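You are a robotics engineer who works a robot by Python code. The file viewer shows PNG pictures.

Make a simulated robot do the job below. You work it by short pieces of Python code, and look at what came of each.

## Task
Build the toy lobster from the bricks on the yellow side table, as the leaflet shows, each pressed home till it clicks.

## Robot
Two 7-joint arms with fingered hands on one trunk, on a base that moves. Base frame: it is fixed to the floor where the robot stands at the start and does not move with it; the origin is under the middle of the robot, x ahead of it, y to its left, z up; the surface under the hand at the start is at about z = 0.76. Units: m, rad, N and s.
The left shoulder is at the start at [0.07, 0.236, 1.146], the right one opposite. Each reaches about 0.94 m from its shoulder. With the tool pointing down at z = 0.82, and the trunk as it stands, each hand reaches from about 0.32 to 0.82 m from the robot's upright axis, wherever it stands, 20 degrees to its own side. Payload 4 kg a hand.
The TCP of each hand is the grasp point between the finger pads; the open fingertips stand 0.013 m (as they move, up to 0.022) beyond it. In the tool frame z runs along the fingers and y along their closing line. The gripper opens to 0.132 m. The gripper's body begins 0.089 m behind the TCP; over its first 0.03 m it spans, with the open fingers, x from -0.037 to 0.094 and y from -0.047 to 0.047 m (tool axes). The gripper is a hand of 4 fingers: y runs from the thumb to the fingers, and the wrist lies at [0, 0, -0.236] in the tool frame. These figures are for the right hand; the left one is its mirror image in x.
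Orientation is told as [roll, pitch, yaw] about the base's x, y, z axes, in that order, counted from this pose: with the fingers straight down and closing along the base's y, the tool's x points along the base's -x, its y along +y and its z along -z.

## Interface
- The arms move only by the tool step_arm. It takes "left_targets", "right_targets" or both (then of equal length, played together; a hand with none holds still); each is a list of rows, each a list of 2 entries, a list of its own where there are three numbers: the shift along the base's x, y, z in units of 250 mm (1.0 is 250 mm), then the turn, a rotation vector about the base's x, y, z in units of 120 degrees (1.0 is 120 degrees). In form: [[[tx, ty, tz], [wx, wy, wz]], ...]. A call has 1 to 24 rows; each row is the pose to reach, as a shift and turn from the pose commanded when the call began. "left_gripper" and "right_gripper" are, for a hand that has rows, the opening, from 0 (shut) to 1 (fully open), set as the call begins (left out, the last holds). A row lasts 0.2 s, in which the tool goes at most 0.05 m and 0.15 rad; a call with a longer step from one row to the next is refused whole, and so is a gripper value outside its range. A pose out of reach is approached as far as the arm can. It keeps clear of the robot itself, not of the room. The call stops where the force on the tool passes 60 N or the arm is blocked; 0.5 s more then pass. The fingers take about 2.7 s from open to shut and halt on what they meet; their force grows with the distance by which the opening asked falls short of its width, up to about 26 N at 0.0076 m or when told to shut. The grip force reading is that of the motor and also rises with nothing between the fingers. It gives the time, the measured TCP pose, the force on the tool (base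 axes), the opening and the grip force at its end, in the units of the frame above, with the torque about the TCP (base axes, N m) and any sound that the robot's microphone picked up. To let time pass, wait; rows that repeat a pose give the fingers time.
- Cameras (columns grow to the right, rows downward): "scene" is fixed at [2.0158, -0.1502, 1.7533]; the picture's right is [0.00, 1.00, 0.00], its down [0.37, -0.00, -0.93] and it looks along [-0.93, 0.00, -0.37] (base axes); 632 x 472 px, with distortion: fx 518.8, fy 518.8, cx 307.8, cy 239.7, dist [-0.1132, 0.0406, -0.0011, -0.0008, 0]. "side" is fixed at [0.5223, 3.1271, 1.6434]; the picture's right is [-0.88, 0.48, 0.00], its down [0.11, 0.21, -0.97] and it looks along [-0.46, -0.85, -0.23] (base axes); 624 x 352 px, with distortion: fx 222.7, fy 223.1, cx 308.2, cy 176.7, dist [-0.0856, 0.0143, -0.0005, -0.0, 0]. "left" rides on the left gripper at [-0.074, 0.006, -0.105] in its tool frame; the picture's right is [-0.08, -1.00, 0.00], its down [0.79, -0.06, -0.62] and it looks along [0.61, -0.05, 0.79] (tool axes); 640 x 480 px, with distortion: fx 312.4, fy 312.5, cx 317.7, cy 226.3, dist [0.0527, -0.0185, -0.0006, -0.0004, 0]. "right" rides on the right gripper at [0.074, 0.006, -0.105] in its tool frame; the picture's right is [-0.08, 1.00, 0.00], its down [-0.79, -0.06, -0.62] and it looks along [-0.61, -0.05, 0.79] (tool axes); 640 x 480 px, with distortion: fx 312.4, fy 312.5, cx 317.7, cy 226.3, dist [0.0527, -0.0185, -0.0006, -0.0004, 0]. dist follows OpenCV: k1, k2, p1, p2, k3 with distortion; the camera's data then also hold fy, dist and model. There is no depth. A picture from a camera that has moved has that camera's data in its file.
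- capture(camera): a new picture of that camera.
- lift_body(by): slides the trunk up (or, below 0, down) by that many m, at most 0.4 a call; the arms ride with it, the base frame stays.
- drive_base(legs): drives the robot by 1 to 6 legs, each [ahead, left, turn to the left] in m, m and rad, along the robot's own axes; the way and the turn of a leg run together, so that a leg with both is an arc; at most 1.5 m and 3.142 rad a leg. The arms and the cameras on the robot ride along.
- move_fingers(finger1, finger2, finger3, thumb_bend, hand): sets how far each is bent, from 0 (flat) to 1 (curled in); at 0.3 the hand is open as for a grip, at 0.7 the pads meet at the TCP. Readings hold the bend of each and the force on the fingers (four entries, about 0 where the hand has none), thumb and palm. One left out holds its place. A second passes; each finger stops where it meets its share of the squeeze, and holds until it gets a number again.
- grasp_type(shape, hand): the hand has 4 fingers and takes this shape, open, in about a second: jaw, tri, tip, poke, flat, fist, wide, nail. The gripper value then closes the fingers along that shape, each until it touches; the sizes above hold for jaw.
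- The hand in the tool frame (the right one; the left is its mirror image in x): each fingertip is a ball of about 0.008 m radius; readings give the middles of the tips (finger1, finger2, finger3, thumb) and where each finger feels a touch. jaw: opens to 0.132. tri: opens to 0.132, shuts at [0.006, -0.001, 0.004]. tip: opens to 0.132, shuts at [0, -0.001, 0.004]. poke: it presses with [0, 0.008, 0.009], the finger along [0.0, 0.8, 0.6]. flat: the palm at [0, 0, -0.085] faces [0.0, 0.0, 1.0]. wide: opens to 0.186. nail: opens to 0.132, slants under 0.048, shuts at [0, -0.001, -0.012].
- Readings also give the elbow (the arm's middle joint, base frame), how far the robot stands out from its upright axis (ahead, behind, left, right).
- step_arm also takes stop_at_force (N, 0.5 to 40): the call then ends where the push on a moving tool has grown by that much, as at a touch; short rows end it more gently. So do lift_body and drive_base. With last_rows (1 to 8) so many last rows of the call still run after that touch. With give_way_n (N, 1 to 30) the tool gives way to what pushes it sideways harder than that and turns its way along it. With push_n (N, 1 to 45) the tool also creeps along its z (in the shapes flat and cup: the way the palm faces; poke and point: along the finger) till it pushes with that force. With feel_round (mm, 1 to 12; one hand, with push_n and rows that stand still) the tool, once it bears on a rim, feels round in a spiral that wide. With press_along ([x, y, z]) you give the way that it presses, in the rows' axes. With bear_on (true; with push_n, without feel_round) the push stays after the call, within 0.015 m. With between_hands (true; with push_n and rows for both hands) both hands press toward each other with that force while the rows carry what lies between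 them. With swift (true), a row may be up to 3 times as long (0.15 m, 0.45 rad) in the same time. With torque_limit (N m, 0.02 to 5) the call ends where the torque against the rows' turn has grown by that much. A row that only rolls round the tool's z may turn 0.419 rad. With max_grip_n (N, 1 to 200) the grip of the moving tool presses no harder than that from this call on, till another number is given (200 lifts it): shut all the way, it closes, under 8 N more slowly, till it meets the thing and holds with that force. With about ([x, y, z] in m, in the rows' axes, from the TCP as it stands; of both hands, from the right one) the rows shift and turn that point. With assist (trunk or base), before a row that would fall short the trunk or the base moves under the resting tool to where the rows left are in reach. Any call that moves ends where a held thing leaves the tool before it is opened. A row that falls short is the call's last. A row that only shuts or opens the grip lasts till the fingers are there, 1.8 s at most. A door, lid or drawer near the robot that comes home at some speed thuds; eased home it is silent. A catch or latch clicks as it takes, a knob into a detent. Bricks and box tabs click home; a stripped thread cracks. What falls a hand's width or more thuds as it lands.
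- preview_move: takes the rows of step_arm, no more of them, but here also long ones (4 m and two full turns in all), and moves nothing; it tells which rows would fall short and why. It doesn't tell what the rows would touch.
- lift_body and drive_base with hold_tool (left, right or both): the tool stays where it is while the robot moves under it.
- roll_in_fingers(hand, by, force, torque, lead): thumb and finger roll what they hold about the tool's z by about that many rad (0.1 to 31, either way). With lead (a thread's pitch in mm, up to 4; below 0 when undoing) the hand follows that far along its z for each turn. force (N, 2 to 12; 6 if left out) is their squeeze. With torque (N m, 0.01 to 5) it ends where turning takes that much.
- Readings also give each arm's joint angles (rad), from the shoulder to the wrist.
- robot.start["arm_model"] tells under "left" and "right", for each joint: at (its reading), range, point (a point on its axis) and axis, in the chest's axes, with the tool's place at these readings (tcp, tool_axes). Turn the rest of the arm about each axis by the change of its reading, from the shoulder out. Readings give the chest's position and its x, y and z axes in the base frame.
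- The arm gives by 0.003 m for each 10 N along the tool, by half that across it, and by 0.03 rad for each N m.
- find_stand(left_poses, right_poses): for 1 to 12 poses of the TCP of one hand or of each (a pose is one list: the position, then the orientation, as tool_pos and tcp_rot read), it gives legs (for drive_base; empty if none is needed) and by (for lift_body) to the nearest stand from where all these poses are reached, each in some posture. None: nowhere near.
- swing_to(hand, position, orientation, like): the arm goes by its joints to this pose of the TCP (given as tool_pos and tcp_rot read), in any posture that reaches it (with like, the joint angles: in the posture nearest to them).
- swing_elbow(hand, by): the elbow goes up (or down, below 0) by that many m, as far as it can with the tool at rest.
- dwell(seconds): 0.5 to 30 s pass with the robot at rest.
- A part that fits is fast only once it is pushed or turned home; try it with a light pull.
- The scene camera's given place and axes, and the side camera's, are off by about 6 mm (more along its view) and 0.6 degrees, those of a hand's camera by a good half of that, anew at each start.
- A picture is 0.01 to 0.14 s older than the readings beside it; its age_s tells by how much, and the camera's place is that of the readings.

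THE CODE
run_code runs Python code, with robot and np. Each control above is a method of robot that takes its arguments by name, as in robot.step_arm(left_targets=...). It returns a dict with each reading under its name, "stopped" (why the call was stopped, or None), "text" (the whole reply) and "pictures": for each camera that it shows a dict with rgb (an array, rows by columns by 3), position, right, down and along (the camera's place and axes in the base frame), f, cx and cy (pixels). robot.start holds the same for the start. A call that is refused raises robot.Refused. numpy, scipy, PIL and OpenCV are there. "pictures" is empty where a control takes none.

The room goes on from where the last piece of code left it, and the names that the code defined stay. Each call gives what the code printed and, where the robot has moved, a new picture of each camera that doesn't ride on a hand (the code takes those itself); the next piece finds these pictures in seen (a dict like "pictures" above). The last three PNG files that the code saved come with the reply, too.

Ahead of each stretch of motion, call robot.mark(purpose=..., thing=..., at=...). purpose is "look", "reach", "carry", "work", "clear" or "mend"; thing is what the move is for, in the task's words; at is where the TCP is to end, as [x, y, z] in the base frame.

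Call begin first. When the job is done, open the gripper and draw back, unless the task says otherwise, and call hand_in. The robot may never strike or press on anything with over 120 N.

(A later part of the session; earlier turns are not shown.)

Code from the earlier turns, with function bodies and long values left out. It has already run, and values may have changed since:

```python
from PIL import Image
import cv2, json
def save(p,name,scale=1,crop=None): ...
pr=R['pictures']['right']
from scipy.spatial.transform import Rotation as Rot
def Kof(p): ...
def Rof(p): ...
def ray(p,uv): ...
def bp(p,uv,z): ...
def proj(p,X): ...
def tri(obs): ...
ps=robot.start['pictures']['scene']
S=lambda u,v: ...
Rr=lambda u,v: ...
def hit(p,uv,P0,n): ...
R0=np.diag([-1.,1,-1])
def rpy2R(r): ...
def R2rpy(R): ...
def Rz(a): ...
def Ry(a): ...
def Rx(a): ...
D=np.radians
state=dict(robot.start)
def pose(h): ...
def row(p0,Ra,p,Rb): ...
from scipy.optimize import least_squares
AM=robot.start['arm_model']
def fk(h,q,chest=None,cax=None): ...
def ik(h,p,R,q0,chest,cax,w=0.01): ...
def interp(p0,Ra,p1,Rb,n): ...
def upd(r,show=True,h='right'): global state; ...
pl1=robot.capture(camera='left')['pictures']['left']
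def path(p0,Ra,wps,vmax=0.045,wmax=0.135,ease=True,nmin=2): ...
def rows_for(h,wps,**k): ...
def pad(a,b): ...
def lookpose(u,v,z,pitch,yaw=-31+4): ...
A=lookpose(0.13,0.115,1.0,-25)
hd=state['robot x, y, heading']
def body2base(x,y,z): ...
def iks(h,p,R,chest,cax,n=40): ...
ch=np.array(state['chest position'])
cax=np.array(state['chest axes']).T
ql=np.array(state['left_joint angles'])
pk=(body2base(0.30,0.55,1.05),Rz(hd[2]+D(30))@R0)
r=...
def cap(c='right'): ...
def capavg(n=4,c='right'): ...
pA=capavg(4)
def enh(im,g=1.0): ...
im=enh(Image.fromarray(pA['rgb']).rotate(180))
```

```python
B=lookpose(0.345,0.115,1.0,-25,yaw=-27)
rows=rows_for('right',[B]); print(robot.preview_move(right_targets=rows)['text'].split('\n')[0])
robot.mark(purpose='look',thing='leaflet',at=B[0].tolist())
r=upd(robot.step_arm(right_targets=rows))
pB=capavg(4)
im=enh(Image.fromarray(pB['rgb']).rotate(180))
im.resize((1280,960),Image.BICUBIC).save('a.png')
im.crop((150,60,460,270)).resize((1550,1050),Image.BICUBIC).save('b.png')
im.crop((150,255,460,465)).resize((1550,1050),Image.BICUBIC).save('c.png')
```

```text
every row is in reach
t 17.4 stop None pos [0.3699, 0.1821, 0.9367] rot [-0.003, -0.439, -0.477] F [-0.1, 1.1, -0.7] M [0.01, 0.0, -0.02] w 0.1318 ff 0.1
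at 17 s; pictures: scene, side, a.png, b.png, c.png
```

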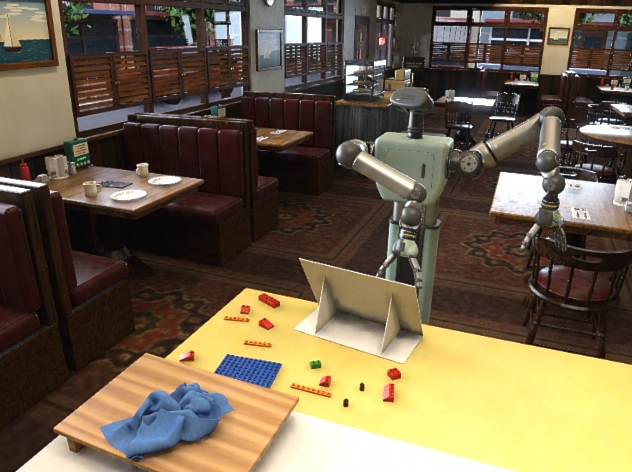

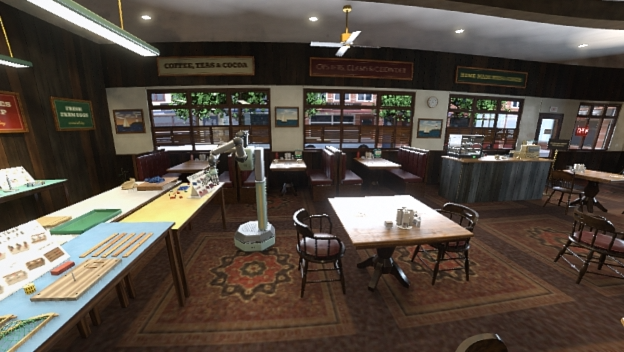

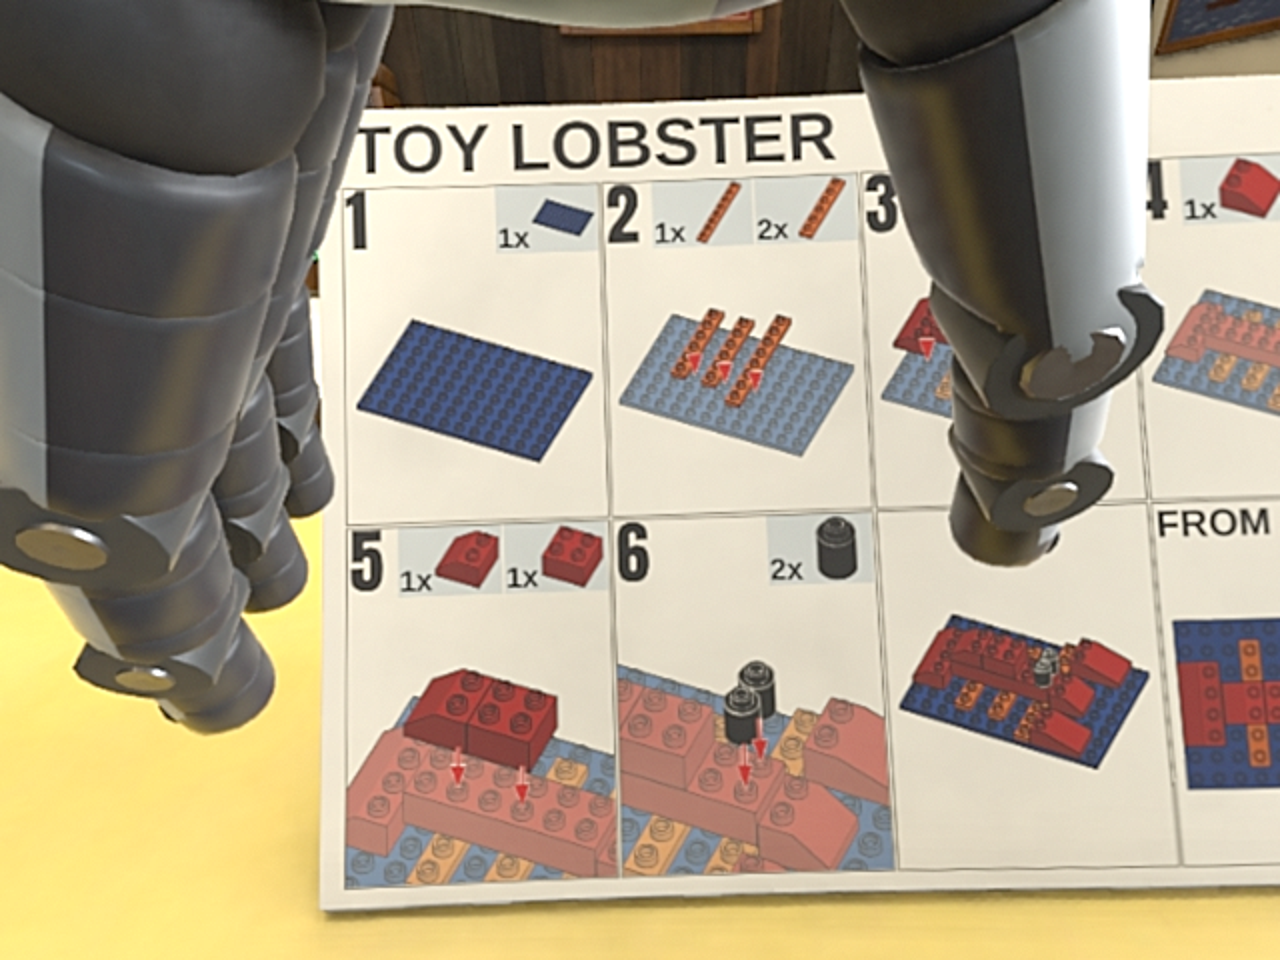

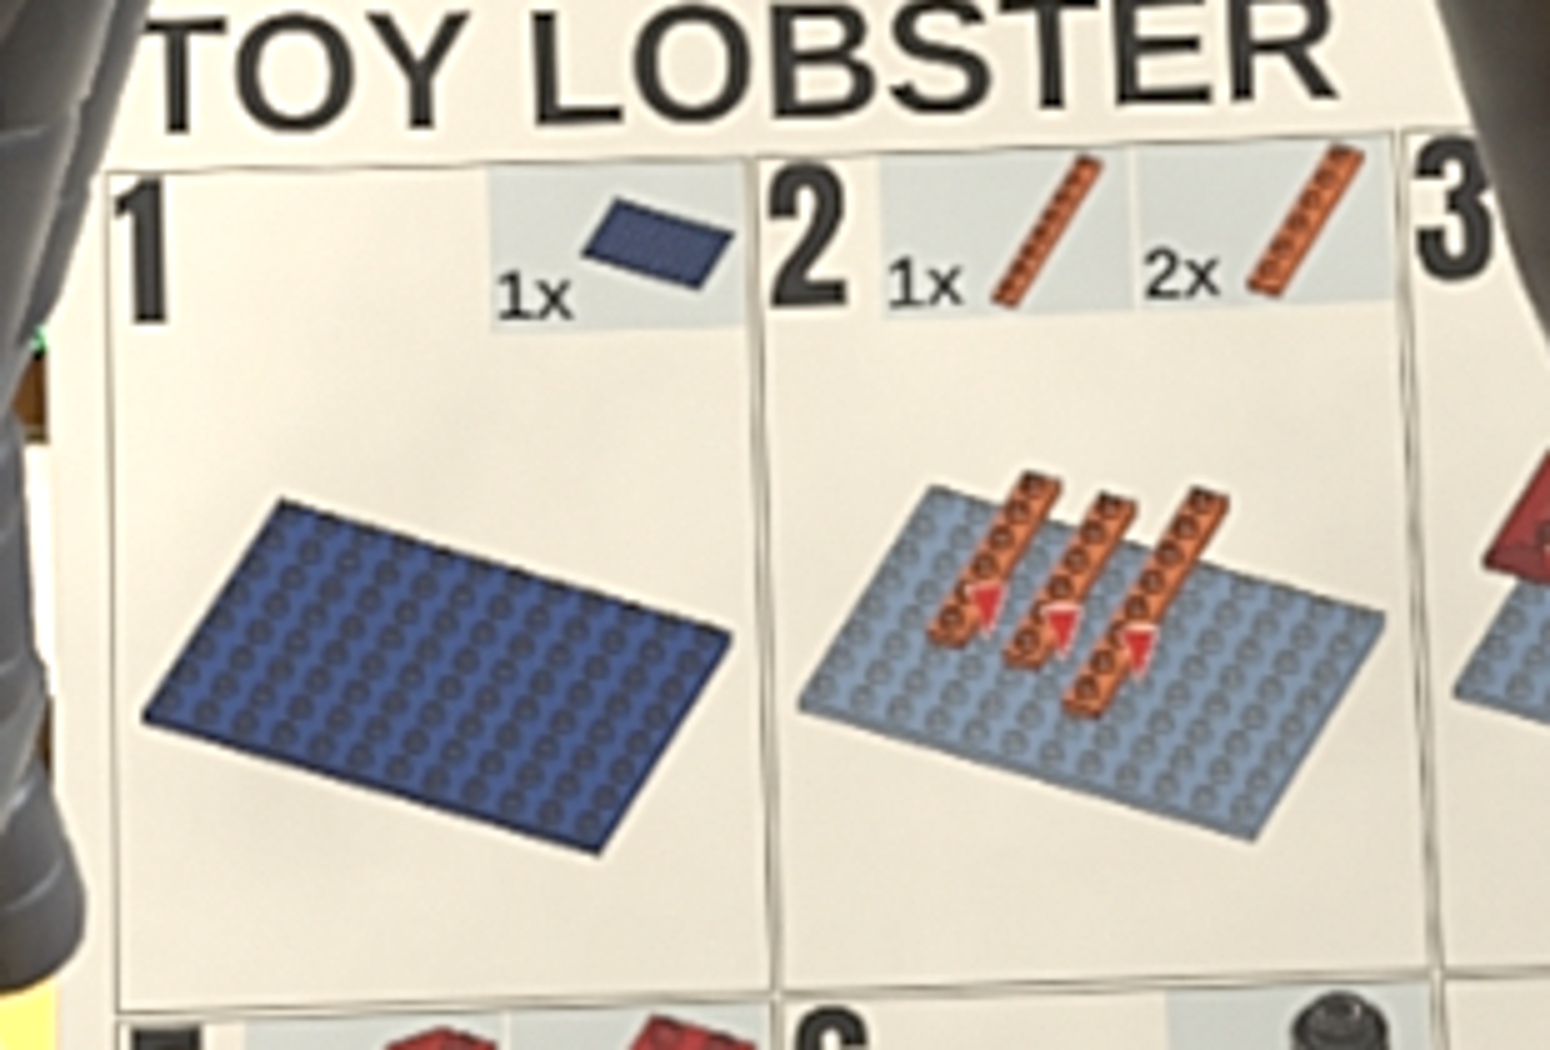

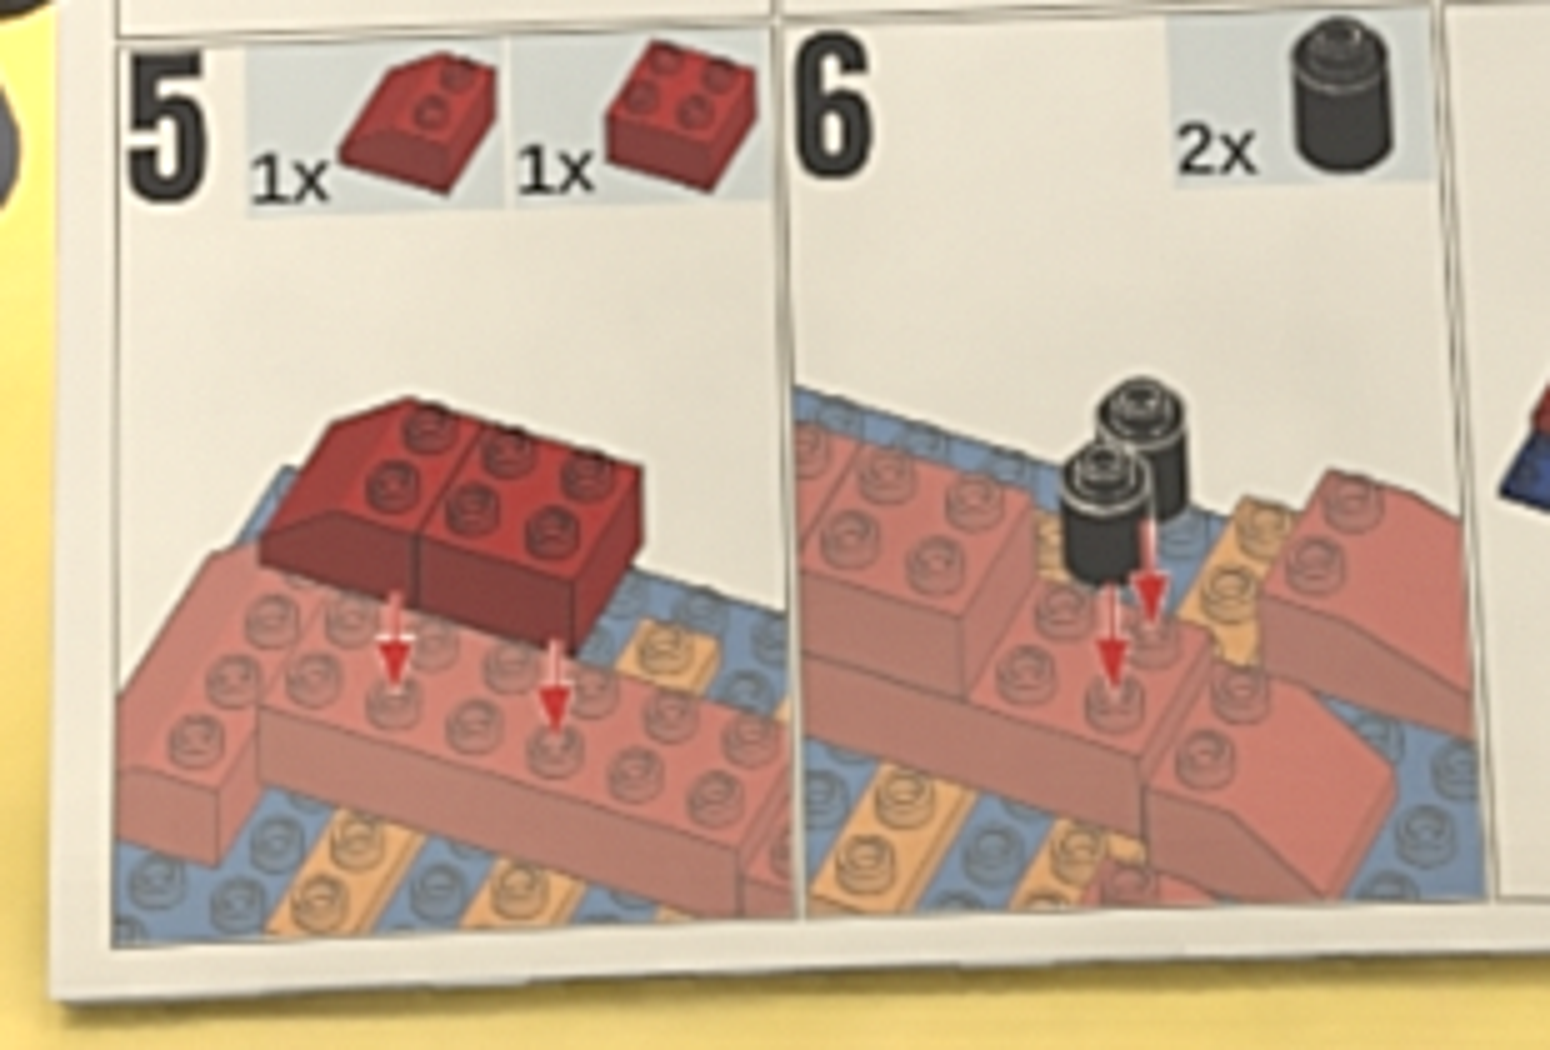

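```python
def base2body(p,hd_): return Rz(-hd_[2])@(np.array(p)-[hd_[0],hd_[1],0])
for z in (0.2,0.3): print('column',[base2body(bp(pl1,Rr(*uv),z),hd).round(3) for uv in [(438,250),(533,255)]])
rough={n:bp(ps,S(*uv),0.765)+[0.03,0.012,0] for n,uv in dict(b26=(437,245),s1=(341,280),o1=(306,318),s2=(425,338),o2=(391,415),s3=(108,468),green=(622,500),s4=(661,568),o3=(604,600),k1=(808,590),k2=(742,653),r22=(936,538),s5=(916,615)).items()}
rough['pa']=np.array([0.70,-0.42,0.77]); rough['pb']=np.array([0.74,-0.26,0.77]); rough['pc']=np.array([0.61,-0.32,0.77])
qn=np.array([1.49,0.51,-1.98,1.13,-1.13,0.12,0.54])
rg=np.array(AM['right']['range']); mid=rg.mean(1); half=(rg[:,1]-rg[:,0])/2
def ikm(p,R,chest,cax,q0=qn):
    def f(q):
        pp,RR,_=fk('right',q,chest,cax)
        return np.r_[(pp-p)*5,Rot.from_matrix(RR@R.T).as_rotvec(),0.01*((q-mid)/half)**5]
    s=least_squares(f,q0,bounds=(rg[:,0],rg[:,1]),max_nfev=40)
    return s.x,np.linalg.norm(f(s.x)[:6])
for st in [(0.2,0.15,-22),(0.2,0.1,-22),(0.2,0.1,-10),(0.17,0.12,-5),(0.2,0.15,-5)]:
    c=np.array([st[0],st[1],1.265]); ca=Rz(D(st[2])); print(st)
    for n in ['b26','s1','s3','k2','r22','s5','pa','pb']:
        out=[]
        for z in (0.78,0.9):
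            p=rough[n].copy(); p[2]=z
            q,e=ikm(p,Rz(D(-15))@R0,c,ca); out.append((round(e,3),round(float(np.min(half-abs(q-mid))),2),q.round(1).tolist()))
        print('  ',n,out)
```

```text
column [array([-0.093,  0.12 ,  0.2  ]), array([-0.086, -0.128,  0.2  ])]
column [array([-0.04 ,  0.115,  0.3  ]), array([-0.034, -0.11 ,  0.3  ])]
(0.2, 0.15, -22)
   b26 [(np.float64(0.0), 0.14, [0.7, 1.8, -1.7, 2.4, -0.7, -0.5, 0.2]), (np.float64(0.124), 0.0, [1.7, 2.1, -1.9, 2.5, -1.5, -0.1, 0.3])]
   s1 [(np.float64(0.0), 0.4, [0.4, 1.7, -1.2, 2.1, -0.9, -0.3, 0.3]), (np.float64(0.0), 0.19, [0.5, 1.9, -1.0, 2.3, -1.1, -0.1, 0.4])]
   s3 [(np.float64(0.0), 0.35, [1.4, 0.6, -2.0, 0.5, -1.1, 0.4, -0.1]), (np.float64(0.0), 0.23, [1.7, 0.7, -2.2, 0.8, -1.2, 0.4, 0.0])]
   k2 [(np.float64(0.083), 0.0, [1.4, -0.4, -2.6, 0.5, -0.8, 0.7, 1.1]), (np.float64(0.015), 0.0, [1.7, -0.4, -2.6, 0.6, -0.9, 0.9, 1.2])]
   r22 [(np.float64(0.001), 0.03, [1.3, -0.4, -1.9, 0.9, -1.3, -0.0, 1.2]), (np.float64(0.0), 0.06, [1.7, -0.3, -2.0, 1.2, -1.2, 0.3, 1.5])]
   s5 [(np.float64(0.097), 0.0, [0.9, -0.4, -0.6, 0.6, -1.0, -1.3, -0.1]), (np.float64(0.084), 0.0, [1.6, -0.4, -1.9, 0.7, -1.3, 0.2, 1.0])]
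   pa [(np.float64(0.0), 0.35, [1.4, 0.3, -2.2, 0.4, -1.1, 0.5, 0.2]), (np.float64(0.0), 0.25, [1.7, 0.4, -2.2, 0.8, -1.2, 0.5, 0.3])]
   pb [(np.float64(0.0), 0.32, [1.4, 0.2, -2.0, 0.8, -1.1, 0.2, 0.5]), (np.float64(0.0), 0.29, [1.7, 0.3, -2.1, 1.1, -1.2, 0.4, 0.7])]
(0.2, 0.1, -22)
   b26 [(np.float64(0.0), 0.04, [0.2, 1.7, -1.4, 2.5, -0.6, -0.7, 0.3]), (np.float64(0.266), 0.0, [1.8, 2.0, -2.0, 2.5, -1.5, -0.1, 0.4])]
   s1 [(np.float64(0.0), 0.28, [0.3, 1.6, -1.1, 2.2, -0.9, -0.4, 0.4]), (np.float64(0.0), 0.04, [0.3, 1.9, -0.8, 2.5, -1.0, -0.1, 0.6])]
   s3 [(np.float64(0.0), 0.34, [1.4, 0.7, -1.9, 0.9, -1.1, 0.2, 0.1]), (np.float64(0.0), 0.25, [1.7, 0.8, -2.1, 1.1, -1.2, 0.3, 0.2])]
   k2 [(np.float64(0.134), 0.0, [1.5, -0.4, -2.5, 0.6, -0.8, 0.6, 1.2]), (np.float64(0.072), 0.0, [1.7, -0.4, -2.4, 0.7, -0.9, 0.7, 1.2])]
   r22 [(np.float64(0.066), 0.0, [1.1, -0.4, -1.5, 0.8, -1.4, -0.5, 1.0]), (np.float64(0.041), 0.0, [1.5, -0.4, -1.6, 1.0, -1.5, -0.1, 1.3])]
   s5 [(np.float64(0.189), 0.0, [0.9, -0.4, -0.8, 0.6, -1.1, -1.1, 0.2]), (np.float64(0.163), 0.0, [1.5, -0.4, -1.7, 0.8, -1.3, 0.0, 1.1])]
   pa [(np.float64(0.0), 0.32, [1.4, 0.4, -2.0, 0.7, -1.1, 0.2, 0.3]), (np.float64(0.0), 0.27, [1.7, 0.5, -2.1, 1.0, -1.2, 0.4, 0.5])]
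   pb [(np.float64(0.0), 0.33, [1.4, 0.2, -2.0, 0.9, -1.1, 0.2, 0.6]), (np.float64(0.0), 0.3, [1.7, 0.2, -2.1, 1.1, -1.2, 0.3, 0.8])]
(0.2, 0.1, -10)
   b26 [(np.float64(0.0), 0.04, [0.4, 1.8, -1.9, 2.5, -0.1, -0.7, 0.1]), (np.float64(0.266), 0.0, [1.7, 2.6, -1.9, 2.5, -1.5, -0.1, 0.0])]
   s1 [(np.float64(0.0), 0.23, [0.6, 1.9, -1.7, 2.3, -0.6, -0.4, 0.3]), (np.float64(0.004), 0.0, [1.2, 2.2, -1.7, 2.5, -1.2, -0.2, 0.4])]
   s3 [(np.float64(0.0), 0.36, [1.3, 1.1, -1.8, 1.1, -1.1, 0.1, 0.2]), (np.float64(0.0), 0.19, [1.8, 1.2, -2.1, 1.3, -1.3, 0.2, 0.2])]
   k2 [(np.float64(0.001), 0.17, [1.4, -0.2, -2.2, 0.5, -1.1, 0.5, 1.0]), (np.float64(0.0), 0.28, [1.7, -0.1, -2.1, 0.9, -1.2, 0.5, 1.1])]
   r22 [(np.float64(0.0), 0.17, [1.4, -0.2, -2.0, 1.1, -1.2, 0.0, 1.4]), (np.float64(0.0), 0.2, [1.7, -0.2, -2.0, 1.4, -1.2, 0.3, 1.7])]
   s5 [(np.float64(0.018), 0.0, [1.4, -0.4, -2.3, 0.6, -1.0, 0.4, 1.3]), (np.float64(0.0), 0.08, [1.7, -0.3, -2.1, 0.9, -1.2, 0.5, 1.3])]
   pa [(np.float64(0.0), 0.35, [1.4, 0.8, -1.9, 1.1, -1.1, 0.1, 0.4]), (np.float64(0.0), 0.25, [1.8, 0.8, -2.1, 1.3, -1.2, 0.2, 0.5])]
   pb [(np.float64(0.0), 0.35, [1.4, 0.5, -2.0, 1.2, -1.1, 0.1, 0.8]), (np.float64(0.0), 0.29, [1.8, 0.6, -2.1, 1.4, -1.2, 0.2, 0.9])]
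(0.17, 0.12, -5)
   b26 [(np.float64(0.0), 0.08, [0.3, 1.9, -1.8, 2.4, -0.1, -0.6, 0.1]), (np.float64(0.205), 0.0, [1.6, 2.6, -1.9, 2.5, -1.5, -0.1, 0.1])]
   s1 [(np.float64(0.0), 0.28, [0.6, 1.9, -1.7, 2.2, -0.5, -0.3, 0.3]), (np.float64(0.0), 0.07, [0.9, 2.2, -1.5, 2.4, -0.9, -0.1, 0.4])]
   s3 [(np.float64(0.0), 0.36, [1.3, 1.1, -1.8, 1.0, -1.1, 0.2, 0.1]), (np.float64(0.0), 0.18, [1.8, 1.2, -2.1, 1.2, -1.3, 0.2, 0.1])]
   k2 [(np.float64(0.001), 0.25, [1.4, -0.1, -2.3, 0.4, -1.0, 0.6, 1.0]), (np.float64(0.0), 0.28, [1.7, 0.0, -2.2, 0.8, -1.2, 0.5, 1.0])]
   r22 [(np.float64(0.0), 0.3, [1.4, -0.1, -2.0, 1.1, -1.2, 0.0, 1.4]), (np.float64(0.0), 0.33, [1.8, -0.1, -2.0, 1.4, -1.1, 0.3, 1.6])]
   s5 [(np.float64(0.001), 0.08, [1.4, -0.3, -2.3, 0.5, -1.1, 0.5, 1.2]), (np.float64(0.0), 0.21, [1.7, -0.2, -2.1, 0.9, -1.2, 0.5, 1.3])]
   pa [(np.float64(0.0), 0.35, [1.4, 0.8, -1.9, 0.9, -1.1, 0.2, 0.3]), (np.float64(0.0), 0.23, [1.8, 0.9, -2.1, 1.2, -1.2, 0.3, 0.5])]
   pb [(np.float64(0.0), 0.35, [1.4, 0.6, -1.9, 1.1, -1.1, 0.1, 0.7]), (np.float64(0.0), 0.27, [1.8, 0.7, -2.1, 1.3, -1.2, 0.2, 0.8])]
(0.2, 0.15, -5)
   b26 [(np.float64(0.001), 0.14, [0.1, 1.9, -1.8, 2.4, 0.1, -0.5, 0.1]), (np.float64(0.112), 0.0, [1.1, 2.6, -1.9, 2.5, -0.9, -0.1, -0.0])]
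   s1 [(np.float64(0.0), 0.34, [0.7, 2.0, -1.8, 2.2, -0.5, -0.2, 0.2]), (np.float64(0.0), 0.14, [0.9, 2.3, -1.6, 2.4, -0.8, -0.1, 0.2])]
   s3 [(np.float64(0.0), 0.37, [1.3, 1.2, -1.8, 1.0, -1.1, 0.2, 0.0]), (np.float64(0.0), 0.16, [1.8, 1.3, -2.1, 1.1, -1.3, 0.2, 0.1])]
   k2 [(np.float64(0.0), 0.32, [1.4, 0.1, -2.0, 0.8, -1.1, 0.2, 0.9]), (np.float64(0.0), 0.3, [1.7, 0.2, -2.1, 1.1, -1.2, 0.4, 1.1])]
   r22 [(np.float64(0.0), 0.34, [1.5, 0.0, -2.0, 1.4, -1.1, -0.0, 1.5]), (np.float64(0.0), 0.36, [1.8, 0.0, -2.0, 1.6, -1.1, 0.2, 1.7])]
   s5 [(np.float64(0.0), 0.31, [1.4, -0.1, -2.0, 0.9, -1.2, 0.1, 1.2]), (np.float64(0.0), 0.32, [1.7, -0.0, -2.1, 1.2, -1.1, 0.4, 1.4])]
   pa [(np.float64(0.0), 0.35, [1.4, 0.9, -1.9, 1.0, -1.1, 0.1, 0.3]), (np.float64(0.0), 0.22, [1.8, 1.0, -2.1, 1.2, -1.2, 0.2, 0.4])]
   pb [(np.float64(0.0), 0.35, [1.4, 0.8, -1.9, 1.2, -1.1, 0.0, 0.7]), (np.float64(0.0), 0.26, [1.8, 0.8, -2.1, 1.4, -1.2, 0.2, 0.8])]
at 17 s; pictures: none, as the robot has not moved
```

```python
stand=np.array([0.19,0.18,D(-8)])
hd=state['robot x, y, heading']
bpos=base2body([0.66,-0.12,1.12],stand); dyaw=stand[2]-hd[2]
T=(body2base(*bpos),Rz(D(35)-dyaw)@R0); print(T[0])
rows=rows_for('right',[T]); t=robot.preview_move(right_targets=rows)['text'].split('\n')[0]; print(t)
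assert 'every row' in t
robot.mark(purpose='reach',thing='orange 1x8 plate',at=[0.66,-0.12,1.12])
r=upd(robot.step_arm(right_targets=rows))
hd=r['robot x, y, heading']; dyaw=stand[2]-hd[2]
d=Rz(-hd[2]-dyaw/2)@np.r_[stand[:2]-hd[:2],0]/np.sinc(dyaw/2/np.pi); print(d,dyaw)
assert r['right_tool_pos'][2]>1.11
pC=capavg(2)
r=upd(robot.drive_base(legs=[[d[0],d[1],dyaw]]))
print(r['robot x, y, heading'],r['chest position'],r['right_joint angles'],r['right_elbow'])
pD=capavg(4); save(pD,'a.png',2)
```

```text
[ 0.2078 -0.0904  1.12  ]
every row is in reach
t 20.1 stop None pos [0.2125, -0.0905, 1.1187] rot [0.008, 0.002, 0.344] F [-0.6, 0.0, -0.6] M [0.02, 0.01, 0.0] w 0.1318 ff 0.1
[ 0.3831 -0.0414  0.    ] 0.2663736598404537
t 23.2 stop None pos [0.6653, -0.1174, 1.1179] rot [0.011, 0.003, 0.608] F [0.1, 0.7, -0.7] M [-0.01, -0.01, -0.03] w 0.1318 ff 0.0
[0.1937, 0.1799, -0.138] [0.1975, 0.1806, 1.2657] [2.391, 0.637, -2.218, 1.862, -1.29, 0.585, 0.351] [0.4154, -0.2745, 1.4701]
at 23 s; pictures: scene, side, a.png
```

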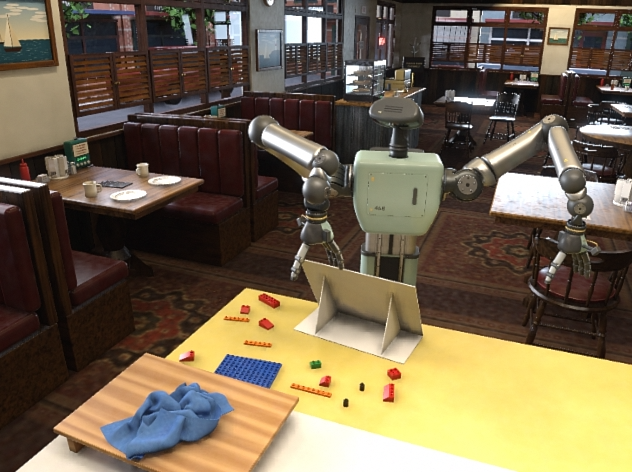

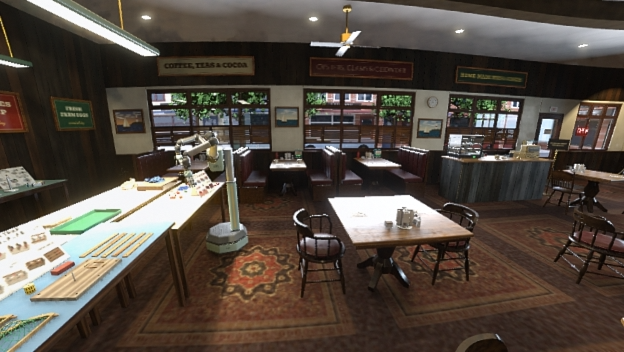

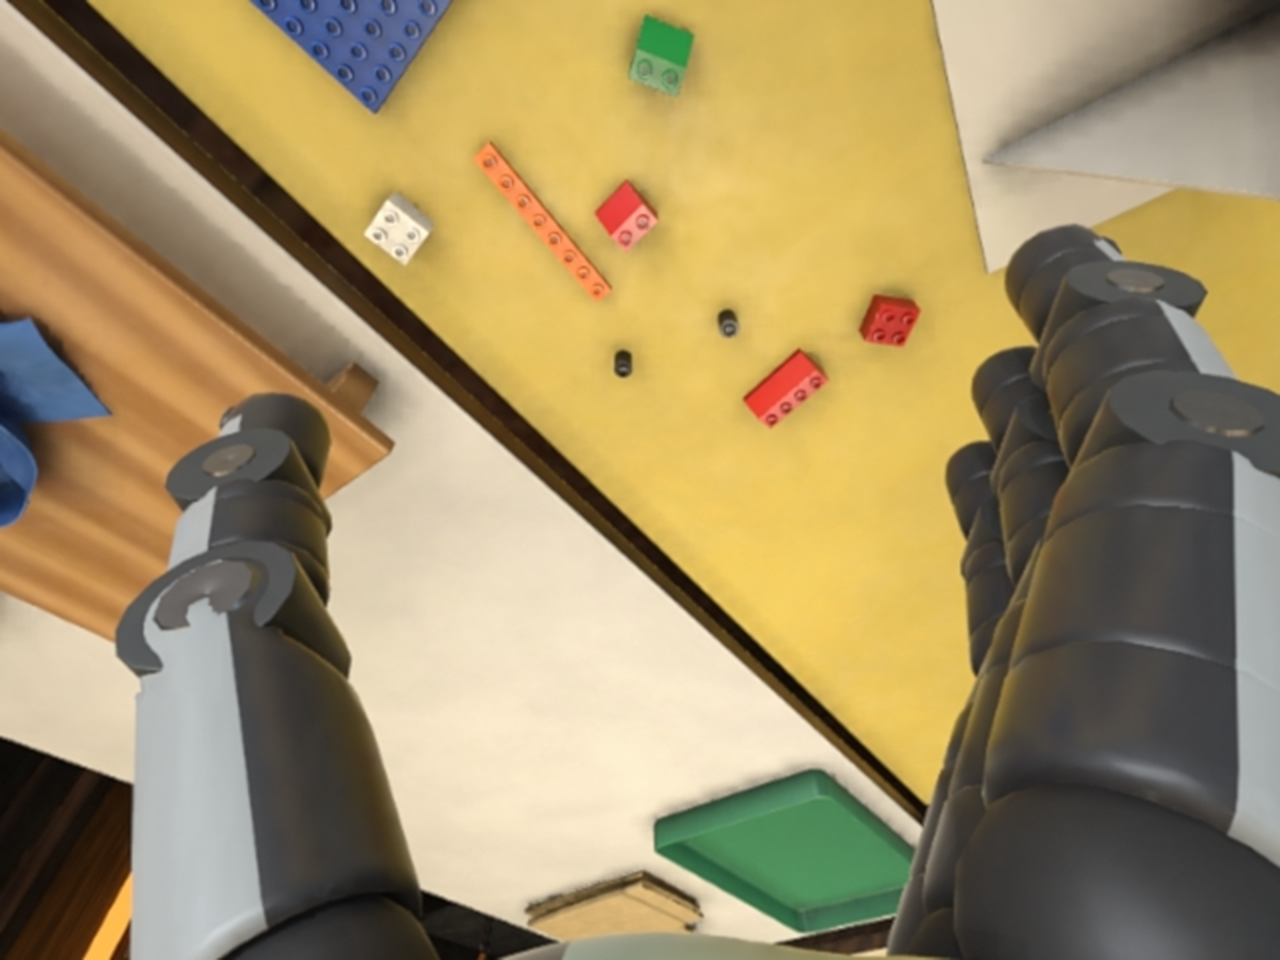

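```python
from PIL import ImageDraw
def zoom(p,box,s,name=None,grid=10,lines=None,pts=None,gamma=1.0):
    x0,y0,x1,y1=[int(v) for v in box]
    a=np.asarray(p['rgb'])
    if gamma!=1: a=(255*(a/255.)**gamma).astype(np.uint8)
    im=Image.fromarray(a).crop((x0,y0,x1,y1)).resize(((x1-x0)*s,(y1-y0)*s),Image.BICUBIC)
    d=ImageDraw.Draw(im); T=lambda u,v:((u-x0+0.5)*s-0.5,(v-y0+0.5)*s-0.5)
    if grid:
        for u in range(-(-x0//grid)*grid,x1,grid):
            X=T(u,0)[0]; d.line([(X,0),(X,8)],fill=(255,255,255)); d.text((X+2,8),str(u),fill=(255,255,255))
        for v in range(-(-y0//grid)*grid,y1,grid):
            Y=T(0,v)[1]; d.line([(0,Y),(8,Y)],fill=(255,255,255)); d.text((10,Y-5),str(v),fill=(255,255,255))
    for L in (lines or []):
        col=(0,255,0)
        if isinstance(L,tuple): L,col=L
        d.line([T(*q) for q in L],fill=col)
    for q in (pts if pts is not None else []):
        X,Y=T(*q[:2]); d.ellipse([X-1.5,Y-1.5,X+1.5,Y+1.5],fill=(0,255,255))
    if name: im.save(name)
    return im
zoom(pr,(270,80,450,270),6,'a.png'); zoom(pD,(110,0,350,170),6,'b.png'); save(pC,'c.png',2)
```

```text
at 23 s; pictures: a.png, b.png, c.png
```

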